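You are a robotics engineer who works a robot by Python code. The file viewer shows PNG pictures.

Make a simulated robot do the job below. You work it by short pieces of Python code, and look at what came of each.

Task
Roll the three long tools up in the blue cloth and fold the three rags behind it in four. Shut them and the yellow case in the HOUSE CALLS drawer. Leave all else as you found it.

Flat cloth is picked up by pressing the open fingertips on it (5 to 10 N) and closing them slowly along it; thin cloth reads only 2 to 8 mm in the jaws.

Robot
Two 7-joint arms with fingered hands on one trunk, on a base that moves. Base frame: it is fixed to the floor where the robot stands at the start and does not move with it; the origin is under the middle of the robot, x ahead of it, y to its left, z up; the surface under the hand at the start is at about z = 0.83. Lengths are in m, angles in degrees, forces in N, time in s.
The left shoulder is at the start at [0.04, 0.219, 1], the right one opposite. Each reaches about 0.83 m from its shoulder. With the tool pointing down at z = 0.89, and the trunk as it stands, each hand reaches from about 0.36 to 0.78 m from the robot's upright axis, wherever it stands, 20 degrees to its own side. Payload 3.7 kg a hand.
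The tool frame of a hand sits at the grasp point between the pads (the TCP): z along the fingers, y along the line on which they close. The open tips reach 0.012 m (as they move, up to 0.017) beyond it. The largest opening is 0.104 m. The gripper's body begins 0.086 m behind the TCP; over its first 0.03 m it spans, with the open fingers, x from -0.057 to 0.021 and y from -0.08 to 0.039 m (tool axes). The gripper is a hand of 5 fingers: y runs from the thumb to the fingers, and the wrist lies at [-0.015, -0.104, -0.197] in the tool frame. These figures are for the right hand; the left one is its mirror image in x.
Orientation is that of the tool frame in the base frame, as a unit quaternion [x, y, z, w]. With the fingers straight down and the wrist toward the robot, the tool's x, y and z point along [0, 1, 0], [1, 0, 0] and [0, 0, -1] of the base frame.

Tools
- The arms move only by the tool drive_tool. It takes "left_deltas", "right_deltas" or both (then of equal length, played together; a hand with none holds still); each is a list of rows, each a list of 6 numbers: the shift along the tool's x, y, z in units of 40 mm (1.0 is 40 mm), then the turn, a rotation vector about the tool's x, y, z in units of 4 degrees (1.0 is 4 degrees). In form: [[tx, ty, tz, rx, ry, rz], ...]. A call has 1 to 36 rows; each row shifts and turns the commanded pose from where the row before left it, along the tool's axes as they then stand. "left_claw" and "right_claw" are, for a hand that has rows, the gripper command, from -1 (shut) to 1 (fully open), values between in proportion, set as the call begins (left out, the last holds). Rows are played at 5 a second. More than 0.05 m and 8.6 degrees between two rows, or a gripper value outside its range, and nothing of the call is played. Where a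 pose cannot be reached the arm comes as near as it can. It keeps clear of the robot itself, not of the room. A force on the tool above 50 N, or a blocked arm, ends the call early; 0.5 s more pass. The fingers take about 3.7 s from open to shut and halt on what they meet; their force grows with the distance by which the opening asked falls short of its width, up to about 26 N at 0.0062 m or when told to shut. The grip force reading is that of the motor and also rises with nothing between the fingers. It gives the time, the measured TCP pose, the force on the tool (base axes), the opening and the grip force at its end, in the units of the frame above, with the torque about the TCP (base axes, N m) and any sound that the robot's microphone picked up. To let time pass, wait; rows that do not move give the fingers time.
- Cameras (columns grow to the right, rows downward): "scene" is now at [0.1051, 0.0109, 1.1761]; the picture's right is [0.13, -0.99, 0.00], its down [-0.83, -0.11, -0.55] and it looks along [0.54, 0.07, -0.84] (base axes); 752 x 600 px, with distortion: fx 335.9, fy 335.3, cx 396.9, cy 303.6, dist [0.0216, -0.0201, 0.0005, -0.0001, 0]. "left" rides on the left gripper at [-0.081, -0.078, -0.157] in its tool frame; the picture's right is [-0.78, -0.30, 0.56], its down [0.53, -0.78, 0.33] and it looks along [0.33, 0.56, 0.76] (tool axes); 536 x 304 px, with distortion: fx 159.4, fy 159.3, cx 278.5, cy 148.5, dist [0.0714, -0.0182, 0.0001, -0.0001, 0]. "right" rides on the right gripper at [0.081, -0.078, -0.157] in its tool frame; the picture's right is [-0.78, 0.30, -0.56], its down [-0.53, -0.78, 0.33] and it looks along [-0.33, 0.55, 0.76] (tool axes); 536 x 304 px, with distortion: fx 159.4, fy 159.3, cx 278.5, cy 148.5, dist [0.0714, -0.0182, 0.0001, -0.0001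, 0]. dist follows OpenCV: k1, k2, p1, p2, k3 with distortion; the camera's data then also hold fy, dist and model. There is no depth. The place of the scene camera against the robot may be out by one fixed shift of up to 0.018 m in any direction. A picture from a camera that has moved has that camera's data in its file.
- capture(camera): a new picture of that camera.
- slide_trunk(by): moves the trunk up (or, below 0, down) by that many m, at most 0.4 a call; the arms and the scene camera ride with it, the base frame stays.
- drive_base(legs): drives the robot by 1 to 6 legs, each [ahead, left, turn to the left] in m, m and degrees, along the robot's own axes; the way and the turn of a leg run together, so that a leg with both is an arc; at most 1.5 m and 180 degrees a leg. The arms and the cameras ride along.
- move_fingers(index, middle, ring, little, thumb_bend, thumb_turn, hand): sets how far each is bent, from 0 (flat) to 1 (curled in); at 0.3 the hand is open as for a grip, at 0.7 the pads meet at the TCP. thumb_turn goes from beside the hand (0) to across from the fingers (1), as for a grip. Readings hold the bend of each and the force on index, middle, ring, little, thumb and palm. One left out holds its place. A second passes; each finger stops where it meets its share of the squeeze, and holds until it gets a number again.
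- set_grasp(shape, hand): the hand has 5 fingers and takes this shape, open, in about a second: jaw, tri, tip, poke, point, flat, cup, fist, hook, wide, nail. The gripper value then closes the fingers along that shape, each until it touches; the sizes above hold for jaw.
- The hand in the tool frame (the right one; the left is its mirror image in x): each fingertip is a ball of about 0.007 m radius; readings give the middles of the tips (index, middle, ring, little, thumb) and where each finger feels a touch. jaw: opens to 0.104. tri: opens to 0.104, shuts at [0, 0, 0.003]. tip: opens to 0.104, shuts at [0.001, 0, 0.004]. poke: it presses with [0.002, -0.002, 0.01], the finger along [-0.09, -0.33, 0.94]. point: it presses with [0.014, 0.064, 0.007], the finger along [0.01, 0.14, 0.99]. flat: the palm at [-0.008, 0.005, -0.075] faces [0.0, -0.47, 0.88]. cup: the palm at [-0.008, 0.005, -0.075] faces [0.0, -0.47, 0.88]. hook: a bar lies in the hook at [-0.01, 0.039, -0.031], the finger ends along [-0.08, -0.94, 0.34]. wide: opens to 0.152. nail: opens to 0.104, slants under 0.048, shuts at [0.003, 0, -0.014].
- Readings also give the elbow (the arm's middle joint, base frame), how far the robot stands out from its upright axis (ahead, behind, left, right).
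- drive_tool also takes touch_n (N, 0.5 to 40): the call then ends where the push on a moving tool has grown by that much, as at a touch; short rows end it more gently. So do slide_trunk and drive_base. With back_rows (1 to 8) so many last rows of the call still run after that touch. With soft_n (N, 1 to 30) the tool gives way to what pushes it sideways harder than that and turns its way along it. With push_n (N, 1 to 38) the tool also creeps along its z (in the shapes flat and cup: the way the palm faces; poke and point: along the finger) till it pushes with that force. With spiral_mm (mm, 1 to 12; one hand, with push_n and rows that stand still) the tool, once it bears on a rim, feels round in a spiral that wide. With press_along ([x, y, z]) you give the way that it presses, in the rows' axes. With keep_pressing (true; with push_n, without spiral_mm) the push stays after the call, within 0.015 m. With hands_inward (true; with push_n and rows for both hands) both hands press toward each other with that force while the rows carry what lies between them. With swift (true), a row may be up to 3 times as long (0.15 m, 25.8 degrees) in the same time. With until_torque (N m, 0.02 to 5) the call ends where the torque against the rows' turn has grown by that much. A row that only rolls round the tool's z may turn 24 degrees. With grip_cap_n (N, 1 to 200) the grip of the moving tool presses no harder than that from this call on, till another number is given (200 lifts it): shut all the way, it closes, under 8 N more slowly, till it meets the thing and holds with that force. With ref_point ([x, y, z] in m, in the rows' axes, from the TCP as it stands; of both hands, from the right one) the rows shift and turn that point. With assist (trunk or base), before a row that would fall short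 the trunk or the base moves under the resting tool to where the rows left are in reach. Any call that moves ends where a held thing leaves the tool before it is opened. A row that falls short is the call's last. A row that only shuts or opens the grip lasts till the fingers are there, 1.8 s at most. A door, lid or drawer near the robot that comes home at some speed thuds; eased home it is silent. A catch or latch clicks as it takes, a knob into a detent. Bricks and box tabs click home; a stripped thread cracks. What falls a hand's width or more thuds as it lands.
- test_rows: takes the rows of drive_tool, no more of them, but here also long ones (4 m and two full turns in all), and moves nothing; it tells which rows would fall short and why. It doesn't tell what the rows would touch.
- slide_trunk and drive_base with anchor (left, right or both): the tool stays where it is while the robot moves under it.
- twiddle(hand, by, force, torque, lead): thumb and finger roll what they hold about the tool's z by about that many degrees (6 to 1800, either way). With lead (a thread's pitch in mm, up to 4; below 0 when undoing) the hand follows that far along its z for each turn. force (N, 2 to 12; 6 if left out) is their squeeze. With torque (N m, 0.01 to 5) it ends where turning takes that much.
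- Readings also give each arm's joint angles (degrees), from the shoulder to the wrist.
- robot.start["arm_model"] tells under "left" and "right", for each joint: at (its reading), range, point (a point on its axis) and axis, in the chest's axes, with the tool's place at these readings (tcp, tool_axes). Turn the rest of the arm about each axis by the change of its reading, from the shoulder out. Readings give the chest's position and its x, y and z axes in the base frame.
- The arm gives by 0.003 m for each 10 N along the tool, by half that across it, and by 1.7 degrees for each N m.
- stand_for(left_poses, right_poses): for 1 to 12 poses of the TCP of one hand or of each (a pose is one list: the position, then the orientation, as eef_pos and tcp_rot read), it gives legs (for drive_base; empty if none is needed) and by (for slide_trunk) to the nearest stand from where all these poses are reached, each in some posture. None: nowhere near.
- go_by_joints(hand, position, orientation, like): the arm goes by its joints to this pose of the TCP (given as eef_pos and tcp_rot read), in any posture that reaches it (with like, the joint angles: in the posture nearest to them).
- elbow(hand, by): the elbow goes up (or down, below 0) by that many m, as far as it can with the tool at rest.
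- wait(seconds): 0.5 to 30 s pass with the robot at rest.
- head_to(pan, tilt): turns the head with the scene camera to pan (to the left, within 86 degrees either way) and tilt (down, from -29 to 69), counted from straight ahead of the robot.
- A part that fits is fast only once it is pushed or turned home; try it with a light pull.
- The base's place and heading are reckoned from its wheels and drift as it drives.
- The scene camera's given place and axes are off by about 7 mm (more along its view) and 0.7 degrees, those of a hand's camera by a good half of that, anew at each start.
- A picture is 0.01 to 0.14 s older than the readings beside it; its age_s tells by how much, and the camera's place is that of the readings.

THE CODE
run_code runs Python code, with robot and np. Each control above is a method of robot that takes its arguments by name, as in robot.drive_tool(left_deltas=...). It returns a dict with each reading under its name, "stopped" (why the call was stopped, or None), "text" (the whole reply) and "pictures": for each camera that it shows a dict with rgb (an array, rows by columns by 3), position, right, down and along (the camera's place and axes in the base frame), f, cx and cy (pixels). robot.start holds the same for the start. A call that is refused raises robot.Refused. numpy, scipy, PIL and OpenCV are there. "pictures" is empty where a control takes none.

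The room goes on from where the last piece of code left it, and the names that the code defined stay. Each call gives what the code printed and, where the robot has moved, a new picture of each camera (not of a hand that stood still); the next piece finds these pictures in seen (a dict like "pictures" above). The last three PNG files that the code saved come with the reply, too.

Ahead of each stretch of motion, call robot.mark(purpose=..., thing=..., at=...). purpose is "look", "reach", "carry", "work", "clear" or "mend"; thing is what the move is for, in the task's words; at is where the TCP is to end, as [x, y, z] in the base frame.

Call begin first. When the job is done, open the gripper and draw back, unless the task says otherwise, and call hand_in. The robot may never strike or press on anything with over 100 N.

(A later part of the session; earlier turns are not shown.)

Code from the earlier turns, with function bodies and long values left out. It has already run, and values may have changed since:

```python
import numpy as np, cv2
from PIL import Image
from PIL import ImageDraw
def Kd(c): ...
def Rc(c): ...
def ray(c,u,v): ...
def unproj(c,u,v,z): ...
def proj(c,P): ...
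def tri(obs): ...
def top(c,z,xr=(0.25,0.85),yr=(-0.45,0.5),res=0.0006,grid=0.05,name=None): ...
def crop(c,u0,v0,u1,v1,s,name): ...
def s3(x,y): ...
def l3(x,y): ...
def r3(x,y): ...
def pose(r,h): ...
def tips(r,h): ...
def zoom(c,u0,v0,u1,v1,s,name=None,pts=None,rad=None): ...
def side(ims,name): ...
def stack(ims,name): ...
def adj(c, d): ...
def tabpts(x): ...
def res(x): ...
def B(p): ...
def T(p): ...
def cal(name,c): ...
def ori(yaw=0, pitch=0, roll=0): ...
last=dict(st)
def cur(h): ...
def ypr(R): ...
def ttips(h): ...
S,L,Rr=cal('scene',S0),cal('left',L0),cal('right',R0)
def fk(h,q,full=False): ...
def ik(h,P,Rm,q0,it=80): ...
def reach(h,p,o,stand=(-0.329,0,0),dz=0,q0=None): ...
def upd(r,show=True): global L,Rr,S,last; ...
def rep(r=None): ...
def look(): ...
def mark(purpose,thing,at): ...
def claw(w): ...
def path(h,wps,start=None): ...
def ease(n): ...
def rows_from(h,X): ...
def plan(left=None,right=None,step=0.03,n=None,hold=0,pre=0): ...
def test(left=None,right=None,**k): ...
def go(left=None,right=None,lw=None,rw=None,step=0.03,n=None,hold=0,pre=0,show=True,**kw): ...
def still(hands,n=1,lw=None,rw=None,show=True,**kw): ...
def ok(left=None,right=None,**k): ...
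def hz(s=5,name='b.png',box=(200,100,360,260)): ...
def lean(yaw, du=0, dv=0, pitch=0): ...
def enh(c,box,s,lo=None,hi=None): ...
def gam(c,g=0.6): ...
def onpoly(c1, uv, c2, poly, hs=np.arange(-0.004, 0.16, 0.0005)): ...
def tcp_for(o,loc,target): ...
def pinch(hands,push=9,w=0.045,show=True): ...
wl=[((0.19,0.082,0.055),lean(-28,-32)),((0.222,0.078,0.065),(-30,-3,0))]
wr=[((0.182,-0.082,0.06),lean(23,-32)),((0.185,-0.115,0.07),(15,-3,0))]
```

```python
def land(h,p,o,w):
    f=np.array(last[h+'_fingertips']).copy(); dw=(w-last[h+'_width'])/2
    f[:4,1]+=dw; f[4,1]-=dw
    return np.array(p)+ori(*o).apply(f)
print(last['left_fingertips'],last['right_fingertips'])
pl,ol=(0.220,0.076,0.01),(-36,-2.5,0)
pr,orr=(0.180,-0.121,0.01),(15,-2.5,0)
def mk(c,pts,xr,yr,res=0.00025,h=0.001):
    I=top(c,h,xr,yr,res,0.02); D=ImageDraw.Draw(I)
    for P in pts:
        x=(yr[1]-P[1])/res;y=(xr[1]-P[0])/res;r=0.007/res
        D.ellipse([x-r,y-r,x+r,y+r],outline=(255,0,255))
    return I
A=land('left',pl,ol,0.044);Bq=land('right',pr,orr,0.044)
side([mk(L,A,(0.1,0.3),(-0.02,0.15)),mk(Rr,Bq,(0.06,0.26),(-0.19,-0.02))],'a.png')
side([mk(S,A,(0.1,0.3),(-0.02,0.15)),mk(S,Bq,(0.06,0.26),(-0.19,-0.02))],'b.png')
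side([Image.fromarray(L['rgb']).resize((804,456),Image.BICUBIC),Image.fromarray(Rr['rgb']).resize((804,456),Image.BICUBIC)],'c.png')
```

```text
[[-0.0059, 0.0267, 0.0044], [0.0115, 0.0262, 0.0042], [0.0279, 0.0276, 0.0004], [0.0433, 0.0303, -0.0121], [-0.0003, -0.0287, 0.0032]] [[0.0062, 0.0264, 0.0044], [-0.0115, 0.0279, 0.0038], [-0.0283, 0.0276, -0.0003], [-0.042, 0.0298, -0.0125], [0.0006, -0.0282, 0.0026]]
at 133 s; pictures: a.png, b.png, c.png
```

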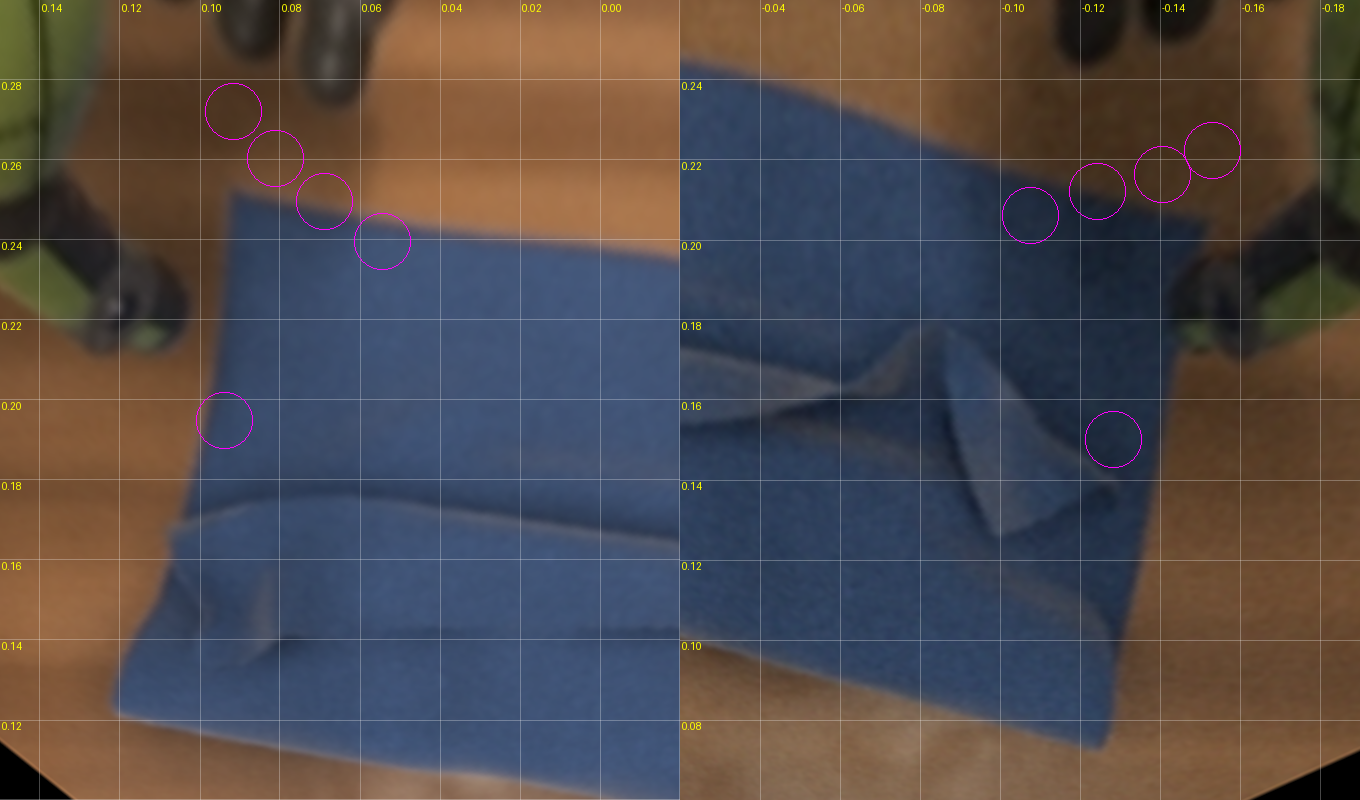

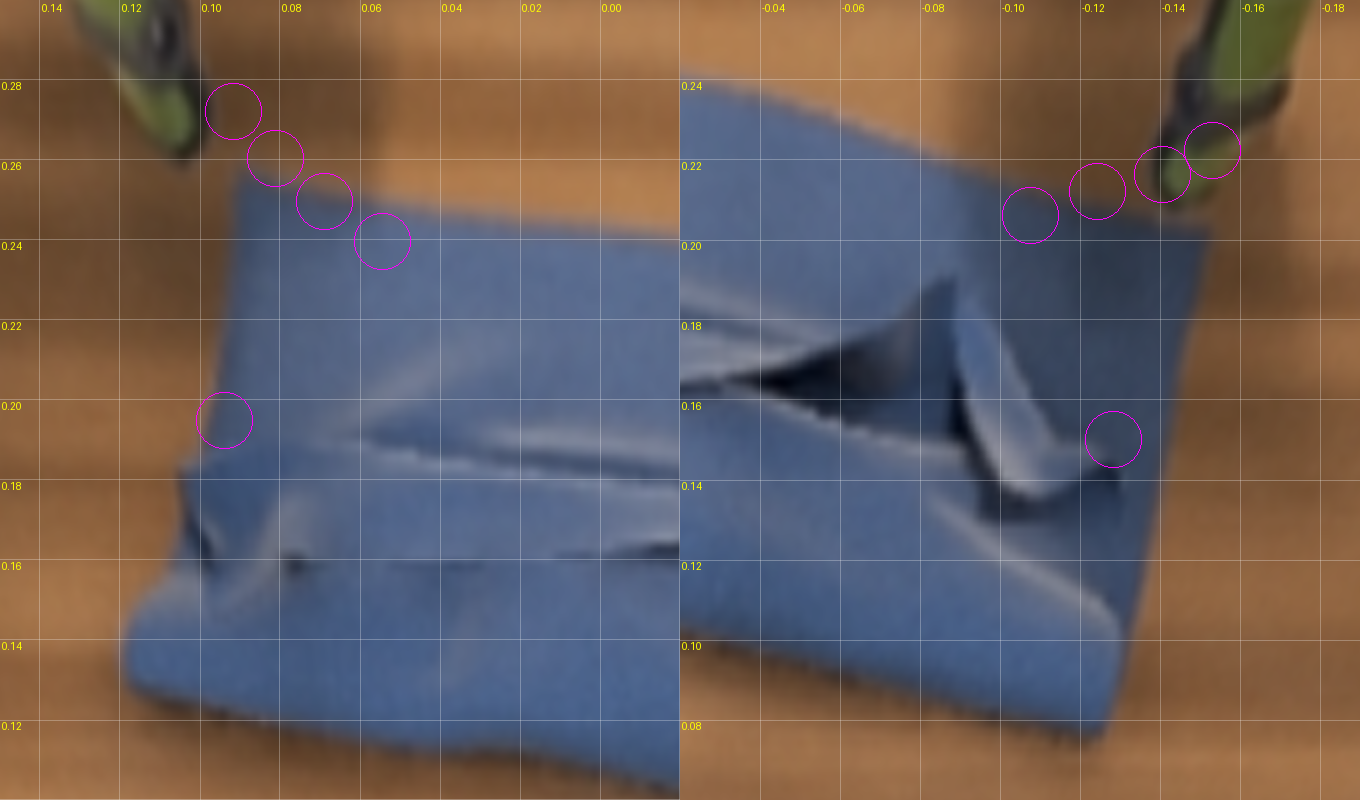

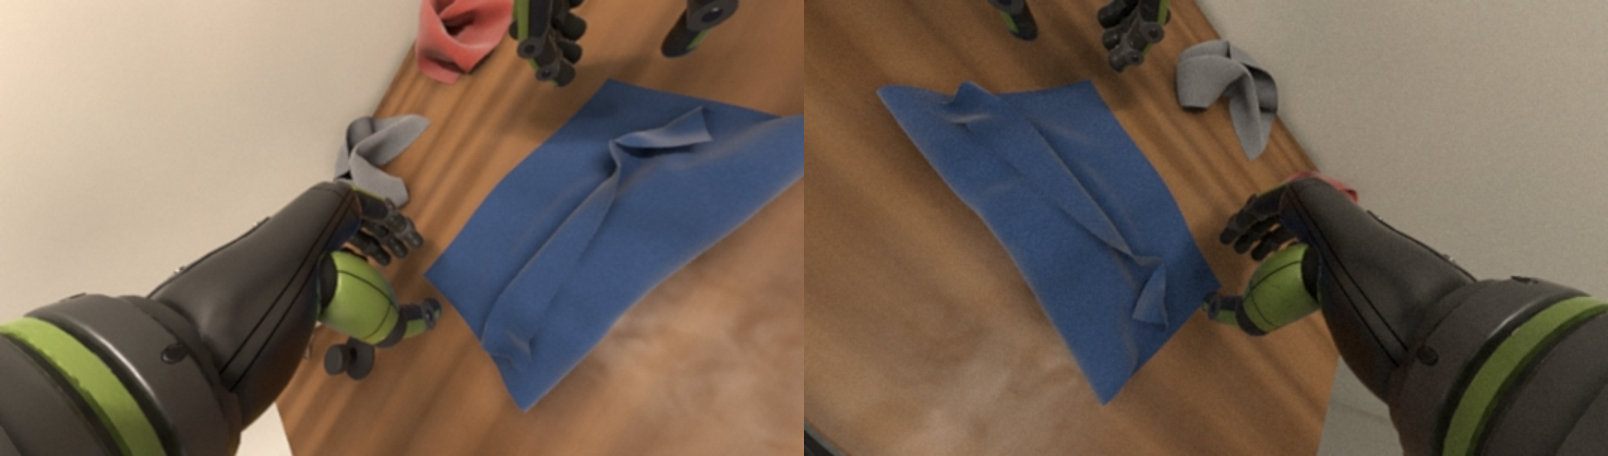

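```python
pl,ol=(0.215,0.074,0.013),(-28,-2.5,0)
pr,orr=(0.179,-0.123,0.020),(14,-2.5,0)
mark('reach','far corners of the blue cloth',pl)
lw_=[(pl,ol)];rw_=[(pr,orr)]
if ok(lw_,rw_,step=0.02):
    go(lw_,rw_,lw=0.043,rw=0.040,step=0.02)
    pinch(('left','right'),push=9,w=0.043)
look()
side([Image.fromarray(L['rgb']).resize((804,456),Image.BICUBIC),Image.fromarray(Rr['rgb']).resize((804,456),Image.BICUBIC)],'c.png')
zoom(S,290,180,510,330,5,'z.png')
```

```text
t134.3 L [0.2152 0.0744 0.0122] [-28.2  -2.6  -0. ] F [ 0.2  0.2 -0.1] w 0.0418 g 0.1 ff [0.0, 0.1, 0.0, 0.0, 0.0, 0.0] q [  92   34 -100   97   66  -54   44]
 t134.3 R [ 0.179  -0.1242  0.0197] [14.2 -2.5 -0.3] F [0.4 0.2 0. ] w 0.0392 g 0.1 ff [0.1, 0.0, 0.0, 0.0, 0.0, 0.0] q [  93   43 -100  110   58  -63   62]
   left joints allow a turn about the tool's z of : [110.0, -150.0]
   right joints allow a turn about the tool's z of : [140.0, -190.0]
 t139.3 L [0.2156 0.0721 0.0074] [-28.2  -1.7  -0.2] F [-0.  -1.1  8.7] w 0.0 g 25.9 ff [0.9, 0.1, 0.1, 0.1, 0.1, 0.1] q [  90   34 -100   97   65  -52   45]
 t139.3 R [ 0.1801 -0.1228  0.0169] [14.2 -2.  -0.2] F [ 1.1 -0.6 10.4] w 0.0 g 26.5 ff [0.0, 0.0, 0.0, 0.0, 0.0, 0.0] q [  92   43 -100  110   57  -62   63]
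   left_mean force : [-0.78, -1.14, 8.85]
   left_touch : [[-0.0095, 0.0198, 0.0116], None, None, None, None]
   right_mean force : [1.63, 0.17, 8.94]
   left joints allow a turn about the tool's z of : [110.0, -150.0]
   right joints allow a turn about the tool's z of : [140.0, -190.0]
left gap index/middle - thumb [ 0.011  -0.0138]
right gap index/middle - thumb [ 0.0054 -0.0067]
at 139 s; pictures: scene, right, left, c.png, z.png
```

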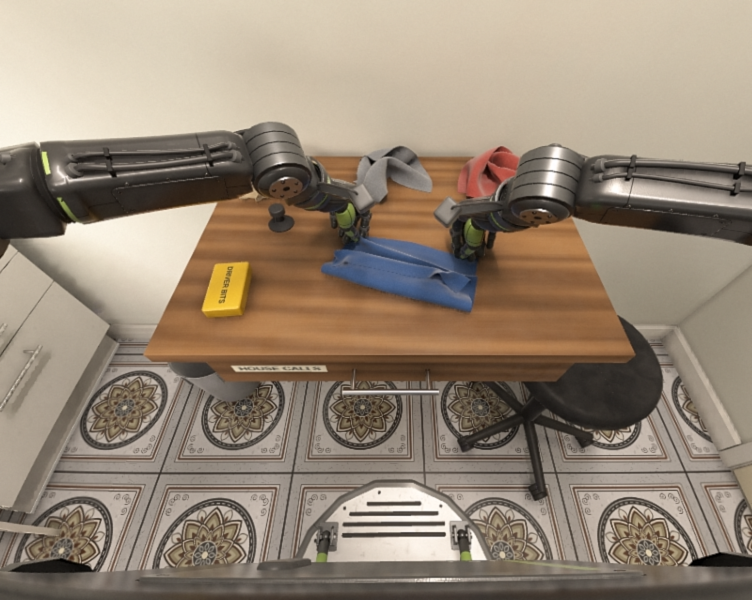

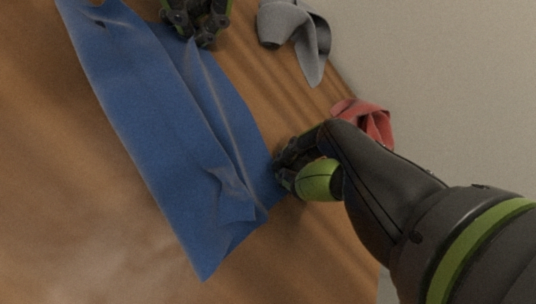

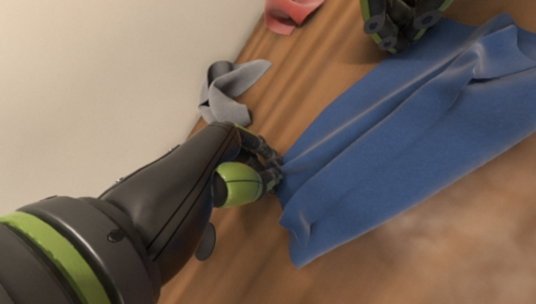

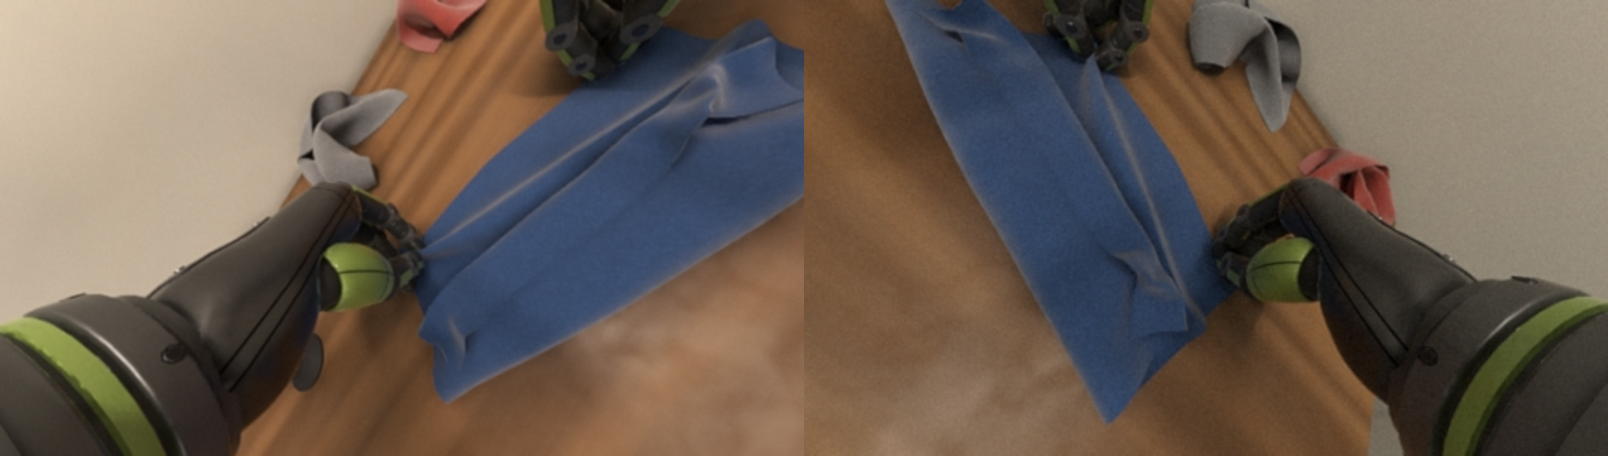

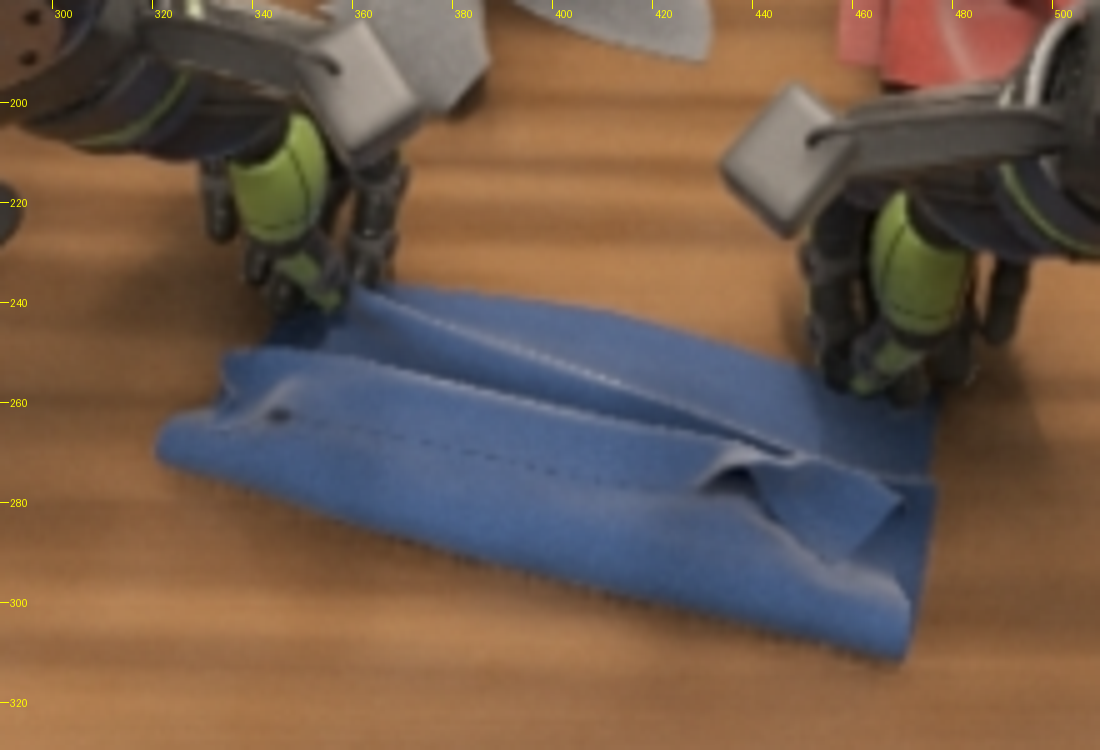

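```python
pl2=(0.210,0.075,0.030);pr2=(0.177,-0.123,0.036)
mark('work','far edge of the blue cloth',pl2)
go([(pl2,None)],[(pr2,None)],step=0.012,hold=1)
for h in ('left','right'): print(last[h+'_fingertips'])
look()
side([zoom(L,200,100,400,300,4),zoom(Rr,140,100,340,300,4)],'c.png')
zoom(S,290,180,510,330,5,'z.png')
```

```text
t140.5 L [0.2091 0.0768 0.024 ] [-28.2  -2.6  -0. ] F [-0.2  0.1 -0.3] w 0.0 g 26.3 ff [0.0, 0.0, 0.1, 0.1, 0.0, 0.1] q [ 92  35 -99  99  67 -55  44]
 t140.5 R [ 0.1756 -0.1244  0.0306] [14.2 -2.5 -0.3] F [ 0.3  0.  -0.2] w 0.0 g 20.5 ff [0.0, 0.0, 0.1, 0.0, 0.1, 0.1] q [ 94  43 -99 111  60 -64  62]
   left joints allow a turn about the tool's z of : [120.0, -150.0]
   right joints allow a turn about the tool's z of : [140.0, -190.0]
[[-0.0053, 0.0196, 0.0042], [0.0098, -0.0052, -0.0008], [0.0282, 0.0073, 0.0007], [0.0422, 0.0085, -0.0116], [-0.0014, 0.0086, -0.0007]]
[[0.0082, 0.0111, 0.0041], [-0.0093, -0.0019, 0.0028], [-0.0282, -0.0004, 0.0012], [-0.042, 0.0021, -0.0121], [0.0032, 0.0048, 0.0003]]
at 141 s; pictures: scene, right, left, c.png, z.png
```

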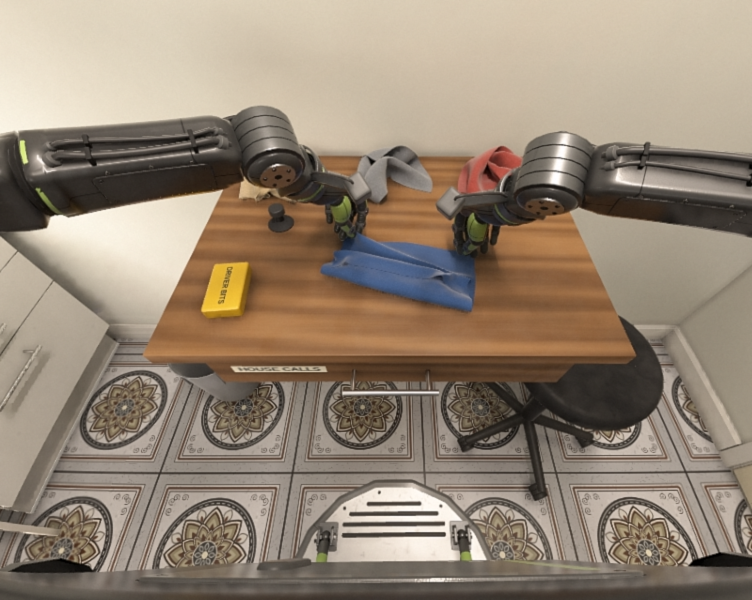

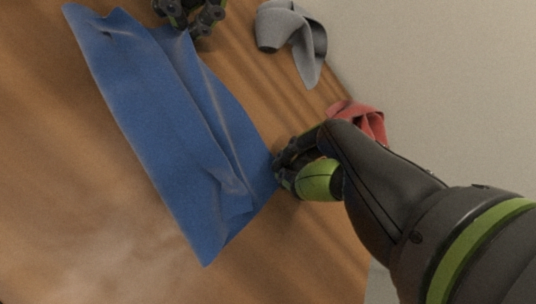

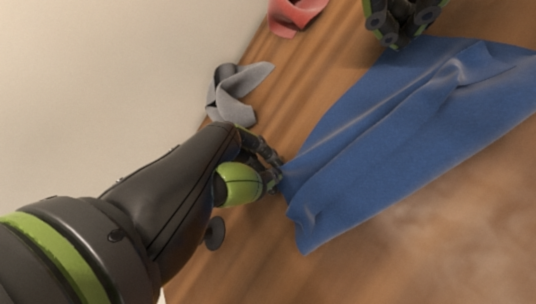

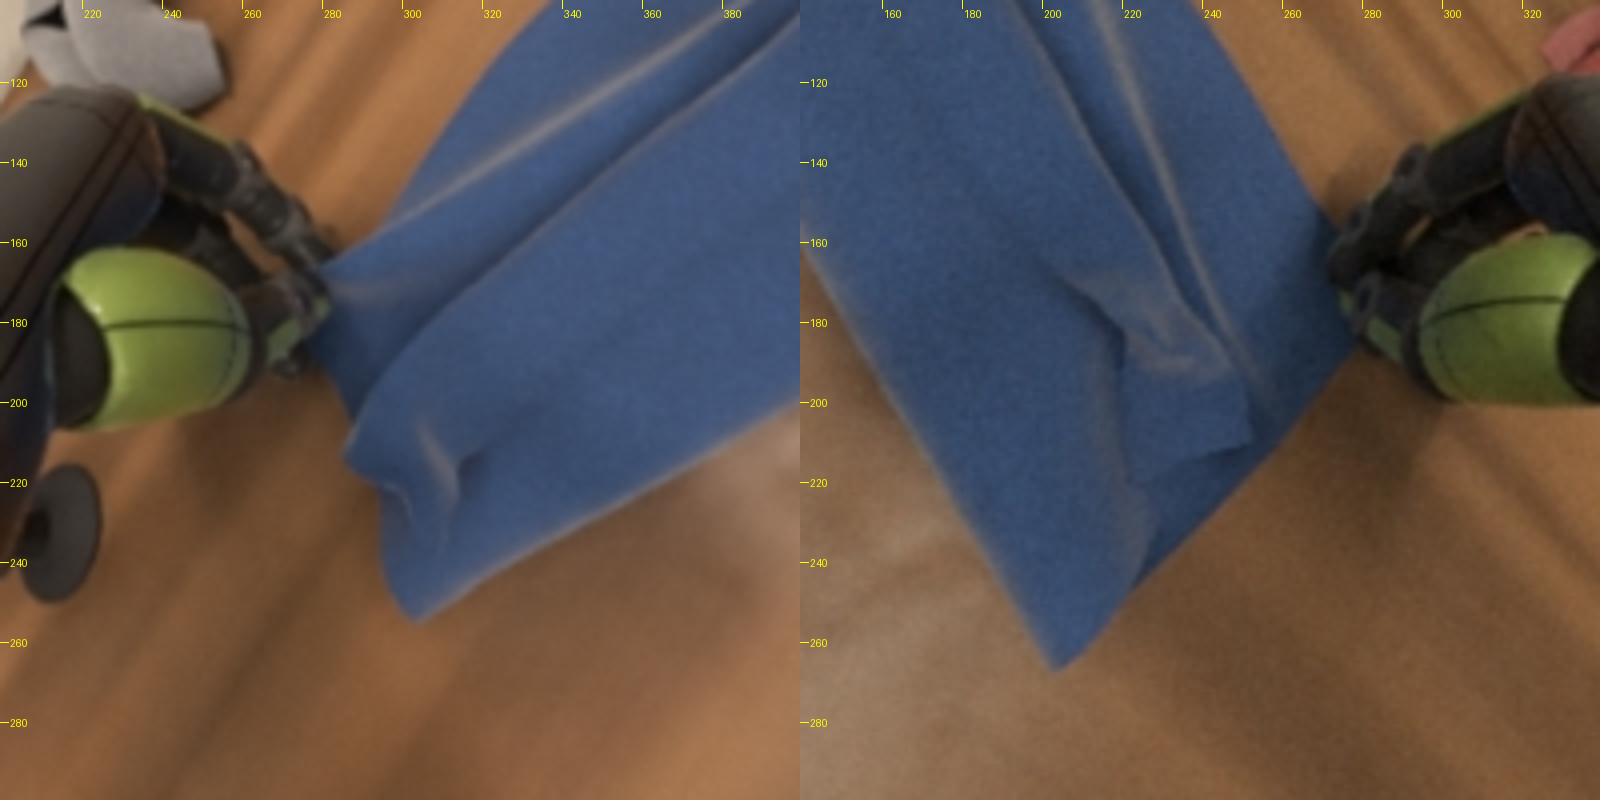

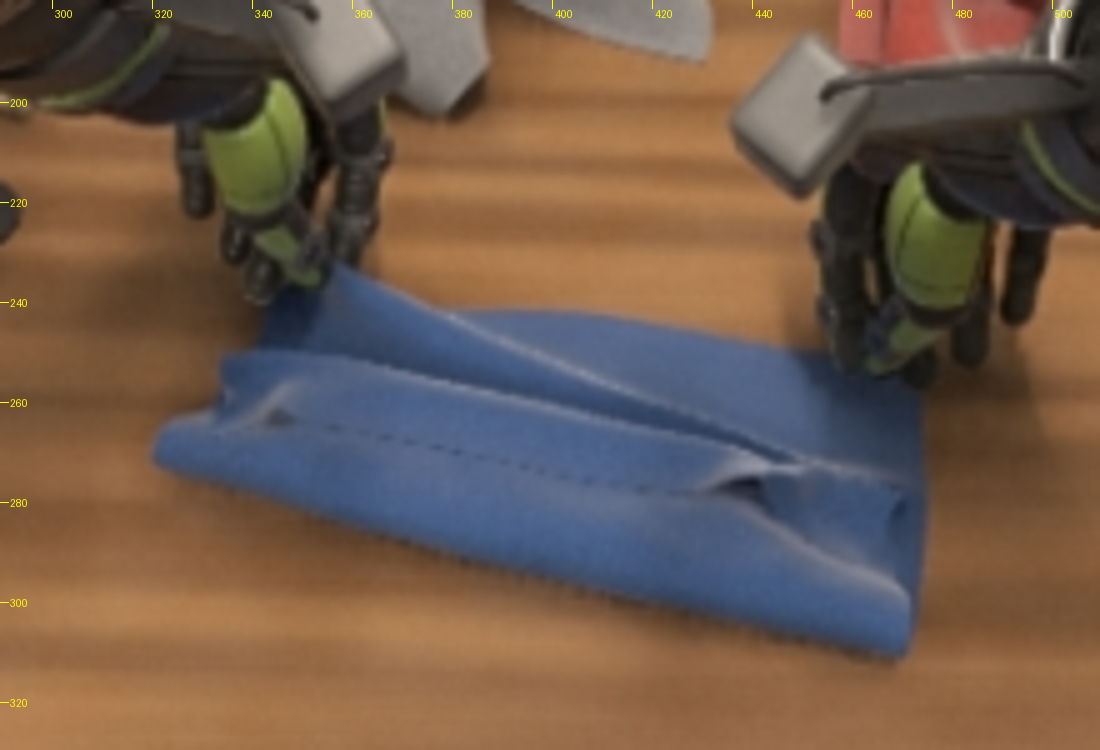

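```python
side([zoom(L,340,0,470,110,7,pts=ttips('right')),zoom(S,440,225,500,290,12,pts=ttips('right'))],'c.png')
side([top(Rr,0.003,(0.06,0.26),(-0.19,-0.02),0.00025,0.02),top(S,0.003,(0.06,0.26),(-0.19,-0.02),0.00025,0.02)],'a.png')
```

```text
at 141 s; pictures: c.png, a.png
```

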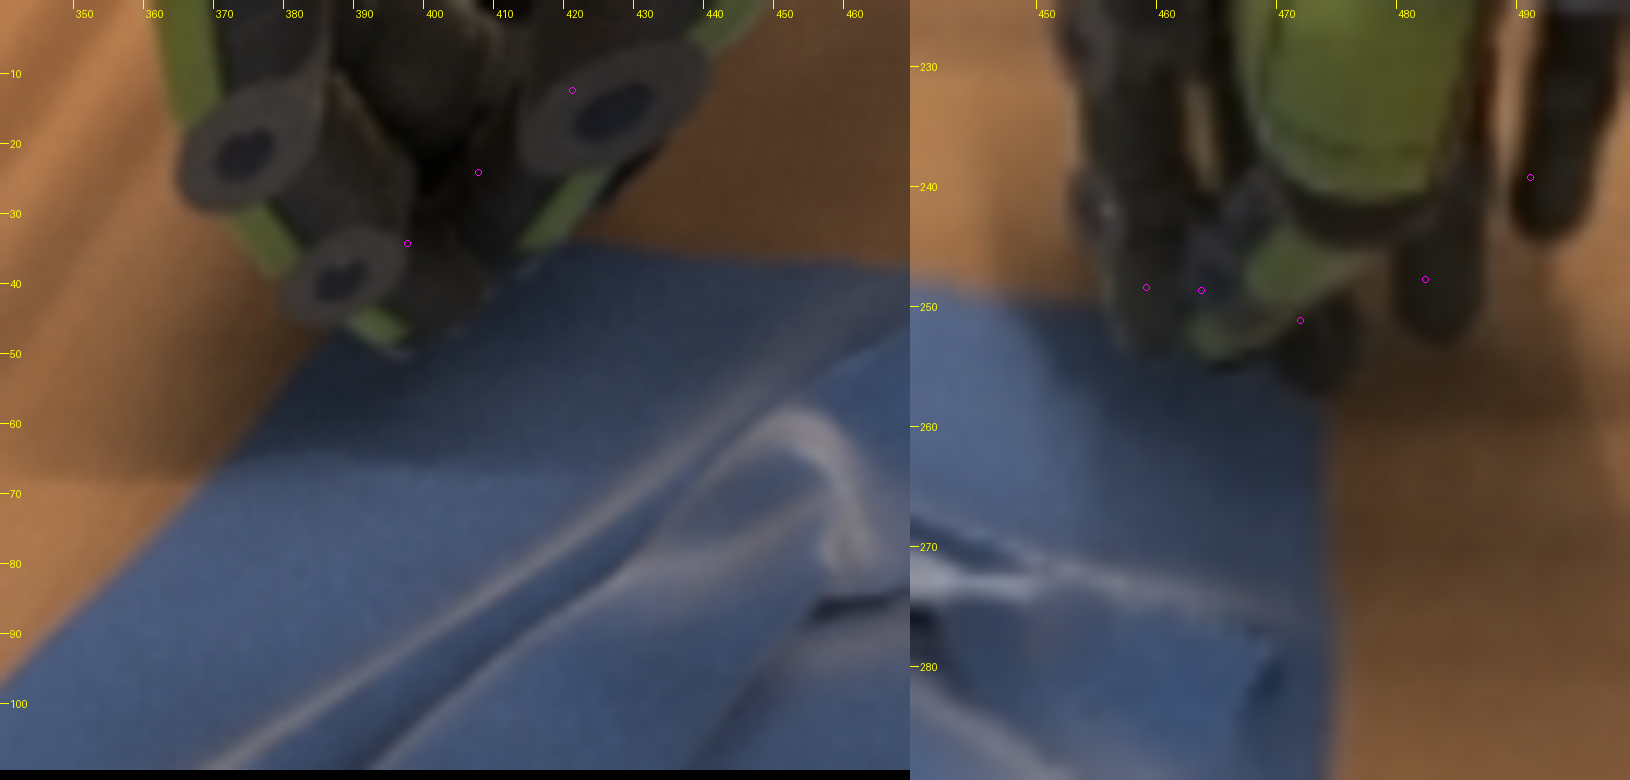

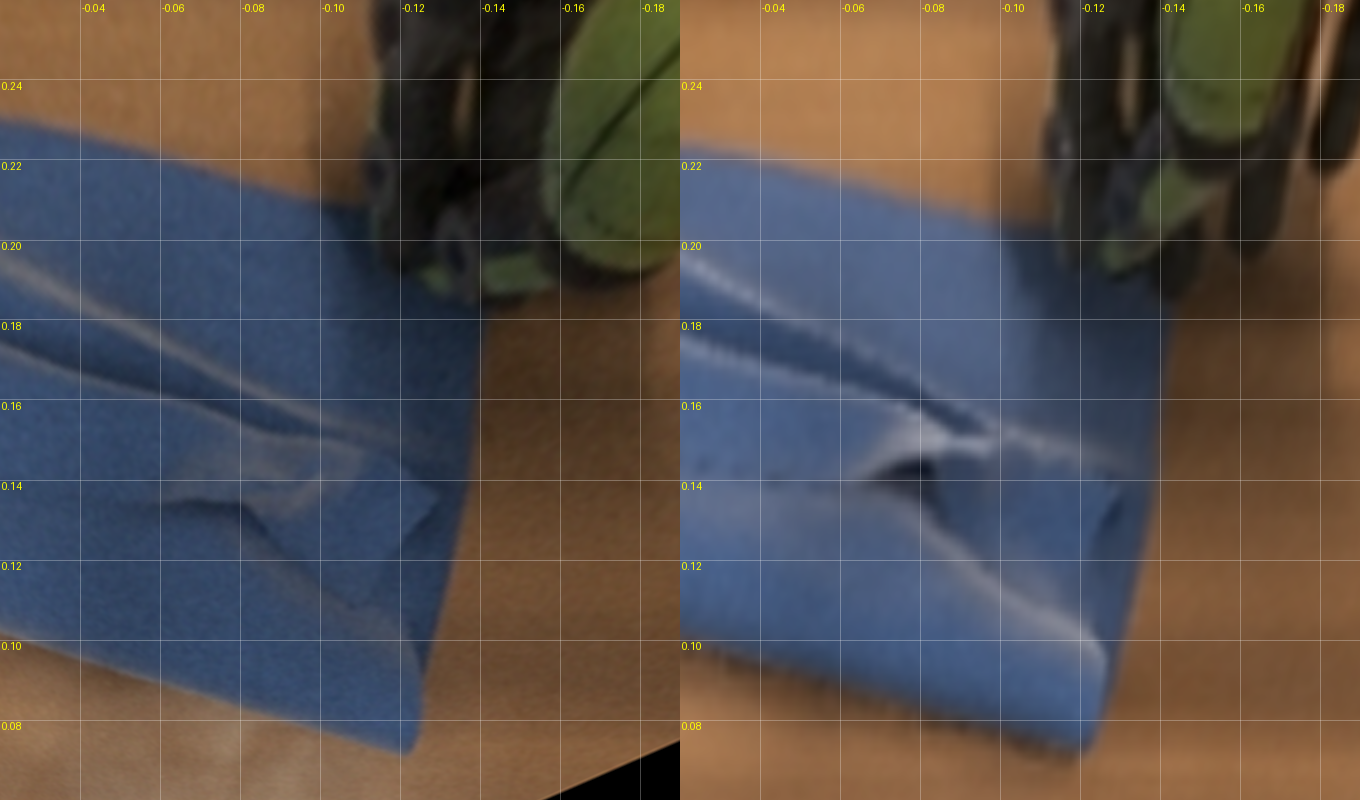

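```python
pr,orr=(0.178,-0.103,0.020),(48,-3,0)
mark('mend','far right corner of the blue cloth',pr)
rw_=[((0.178,-0.110,0.040),(35,-3,0)),(pr,orr)]
if ok(None,rw_,step=0.012):
    go(None,rw_,rw=0.052,n=11)
look()
side([zoom(L,340,0,470,110,7,pts=ttips('right')),zoom(S,430,225,500,290,12,pts=ttips('right'))],'c.png')
side([mk(Rr,ttips('right'),(0.06,0.26),(-0.19,-0.02)),mk(S,ttips('right'),(0.06,0.26),(-0.19,-0.02))],'a.png')
```

```text
t143.2 L [0.2091 0.0767 0.024 ] [-28.2  -2.6  -0. ] F [0.1 0.2 0. ] w 0.0 g 26.1 ff [0.0, 0.0, 0.0, 0.0, 0.1, 0.0] q [ 93  35 -99  99  67 -55  44]
 t143.2 R [ 0.1779 -0.1024  0.0202] [47.6 -3.   0.3] F [ 0.4 -0.4  0. ] w 0.0527 g 0.1 ff [0.0, 0.1, 0.0, 0.1, 0.1, 0.0] q [ 92  43 -99 102  82 -49  14]
   right joints allow a turn about the tool's z of : [170.0, -160.0]
at 143 s; pictures: scene, right, c.png, a.png
```

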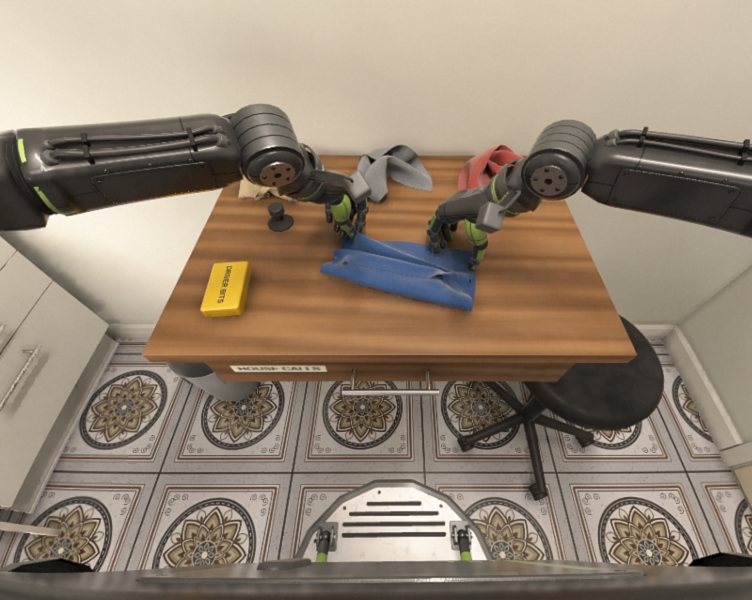

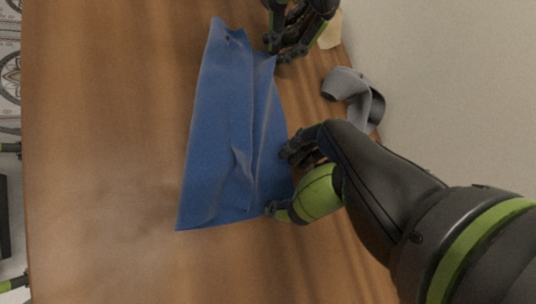

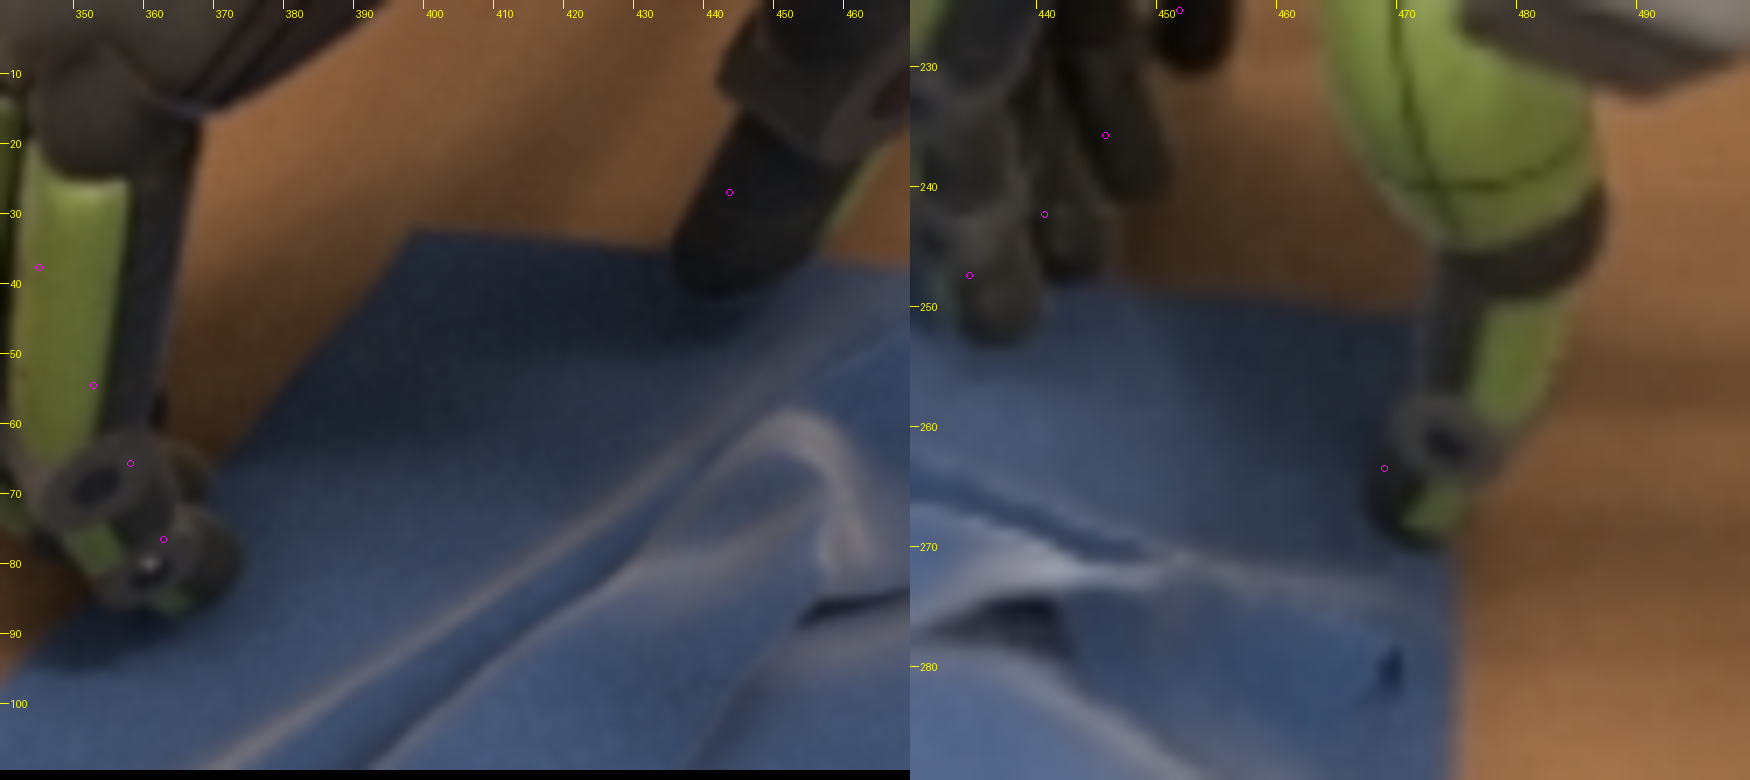

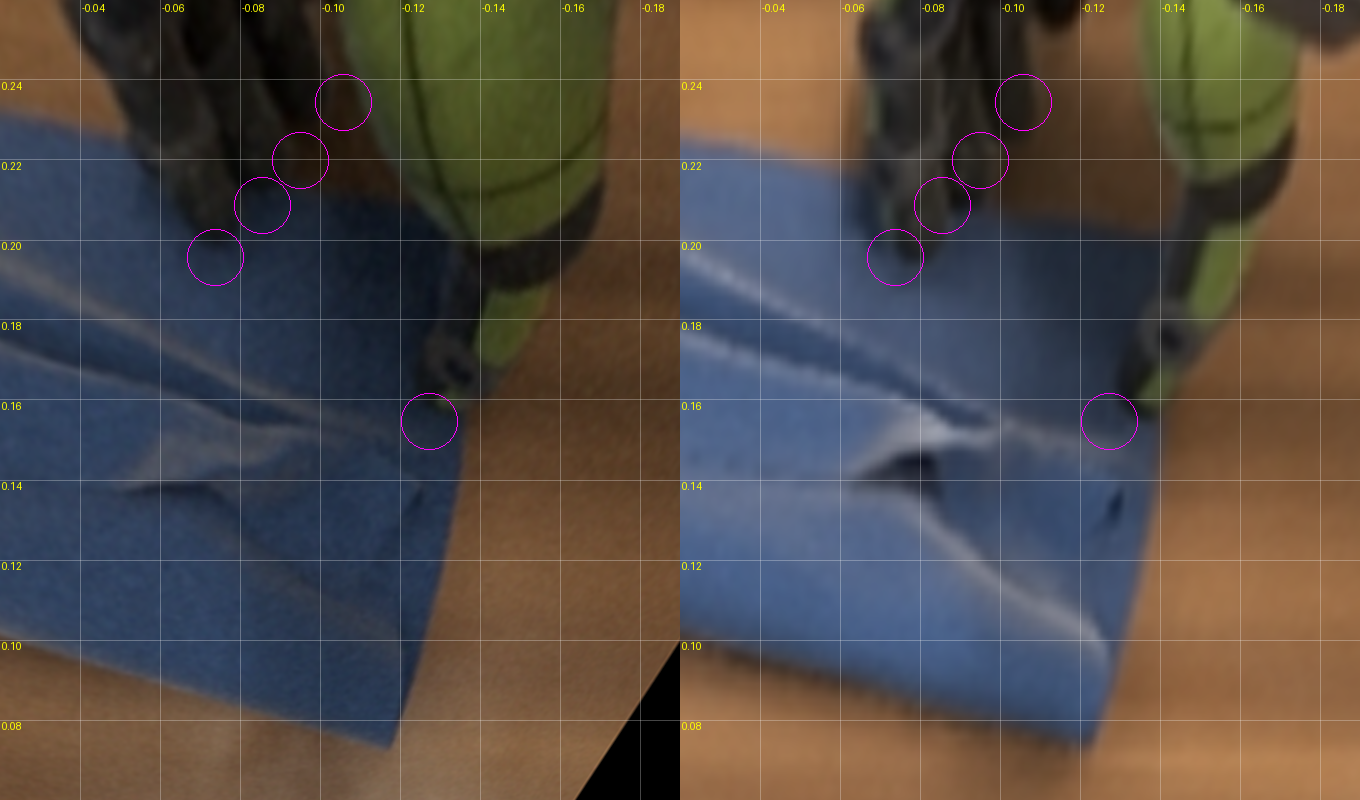

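```python
pinch(('right',),push=9,w=0.053)
mark('work','far edge of the blue cloth',(0.175,-0.105,0.04))
go(None,[((0.175,-0.105,0.042),None)],step=0.012,hold=1)
print(last['right_fingertips'])
look()
side([zoom(L,340,0,470,110,7,pts=ttips('right')),zoom(Rr,160,100,340,260,5)],'c.png')
zoom(S,290,180,510,330,5,'z.png')
```

```text
t149.9 L [0.2084 0.076  0.0239] [-28.3  -2.4  -0.1] F [-0.3 -2.9 -0.6] w 0.0 g 26.1 ff [0.0, 0.0, 0.1, 0.0, 0.1, 0.0] q [ 92  35 -99  99  67 -55  44]
 t149.9 R [ 0.1787 -0.1002  0.0179] [48.  -2.   0.4] F [0.5 2.8 9. ] w 0.0 g 26.0 ff [0.0, 0.0, 0.0, 0.0, 0.0, 0.0] q [ 91  43 -98 102  82 -48  14]
   left_mean force : [-0.81, -2.75, -0.52]
   right_mean force : [1.19, 2.64, 8.68]
   right joints allow a turn about the tool's z of : [170.0, -160.0]
right gap index/middle - thumb [ 0.0051 -0.0212]
 t151.4 L [0.2089 0.0769 0.0238] [-28.2  -2.6  -0. ] F [-0.1  0.1 -0.2] w 0.0 g 25.9 ff [0.0, 0.0, 0.0, 0.0, 0.0, 0.0] q [ 93  35 -99  99  67 -55  44]
 t151.4 R [ 0.1736 -0.1075  0.0359] [47.9 -2.7  0.5] F [ 0.1 -0.1 -0.2] w 0.0005 g 3.0 ff [0.1, 0.0, 0.0, 0.0, 0.1, 0.1] q [ 93  44 -97 103  84 -51  13]
   right joints allow a turn about the tool's z of : [170.0, -160.0]
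[[0.0068, 0.0167, 0.0045], [-0.0114, -0.0052, -0.0006], [-0.0271, 0.0039, 0.0014], [-0.0431, 0.0051, -0.0119], [0.0009, 0.0109, -0.0036]]
at 151 s; pictures: scene, right, c.png, z.png
```

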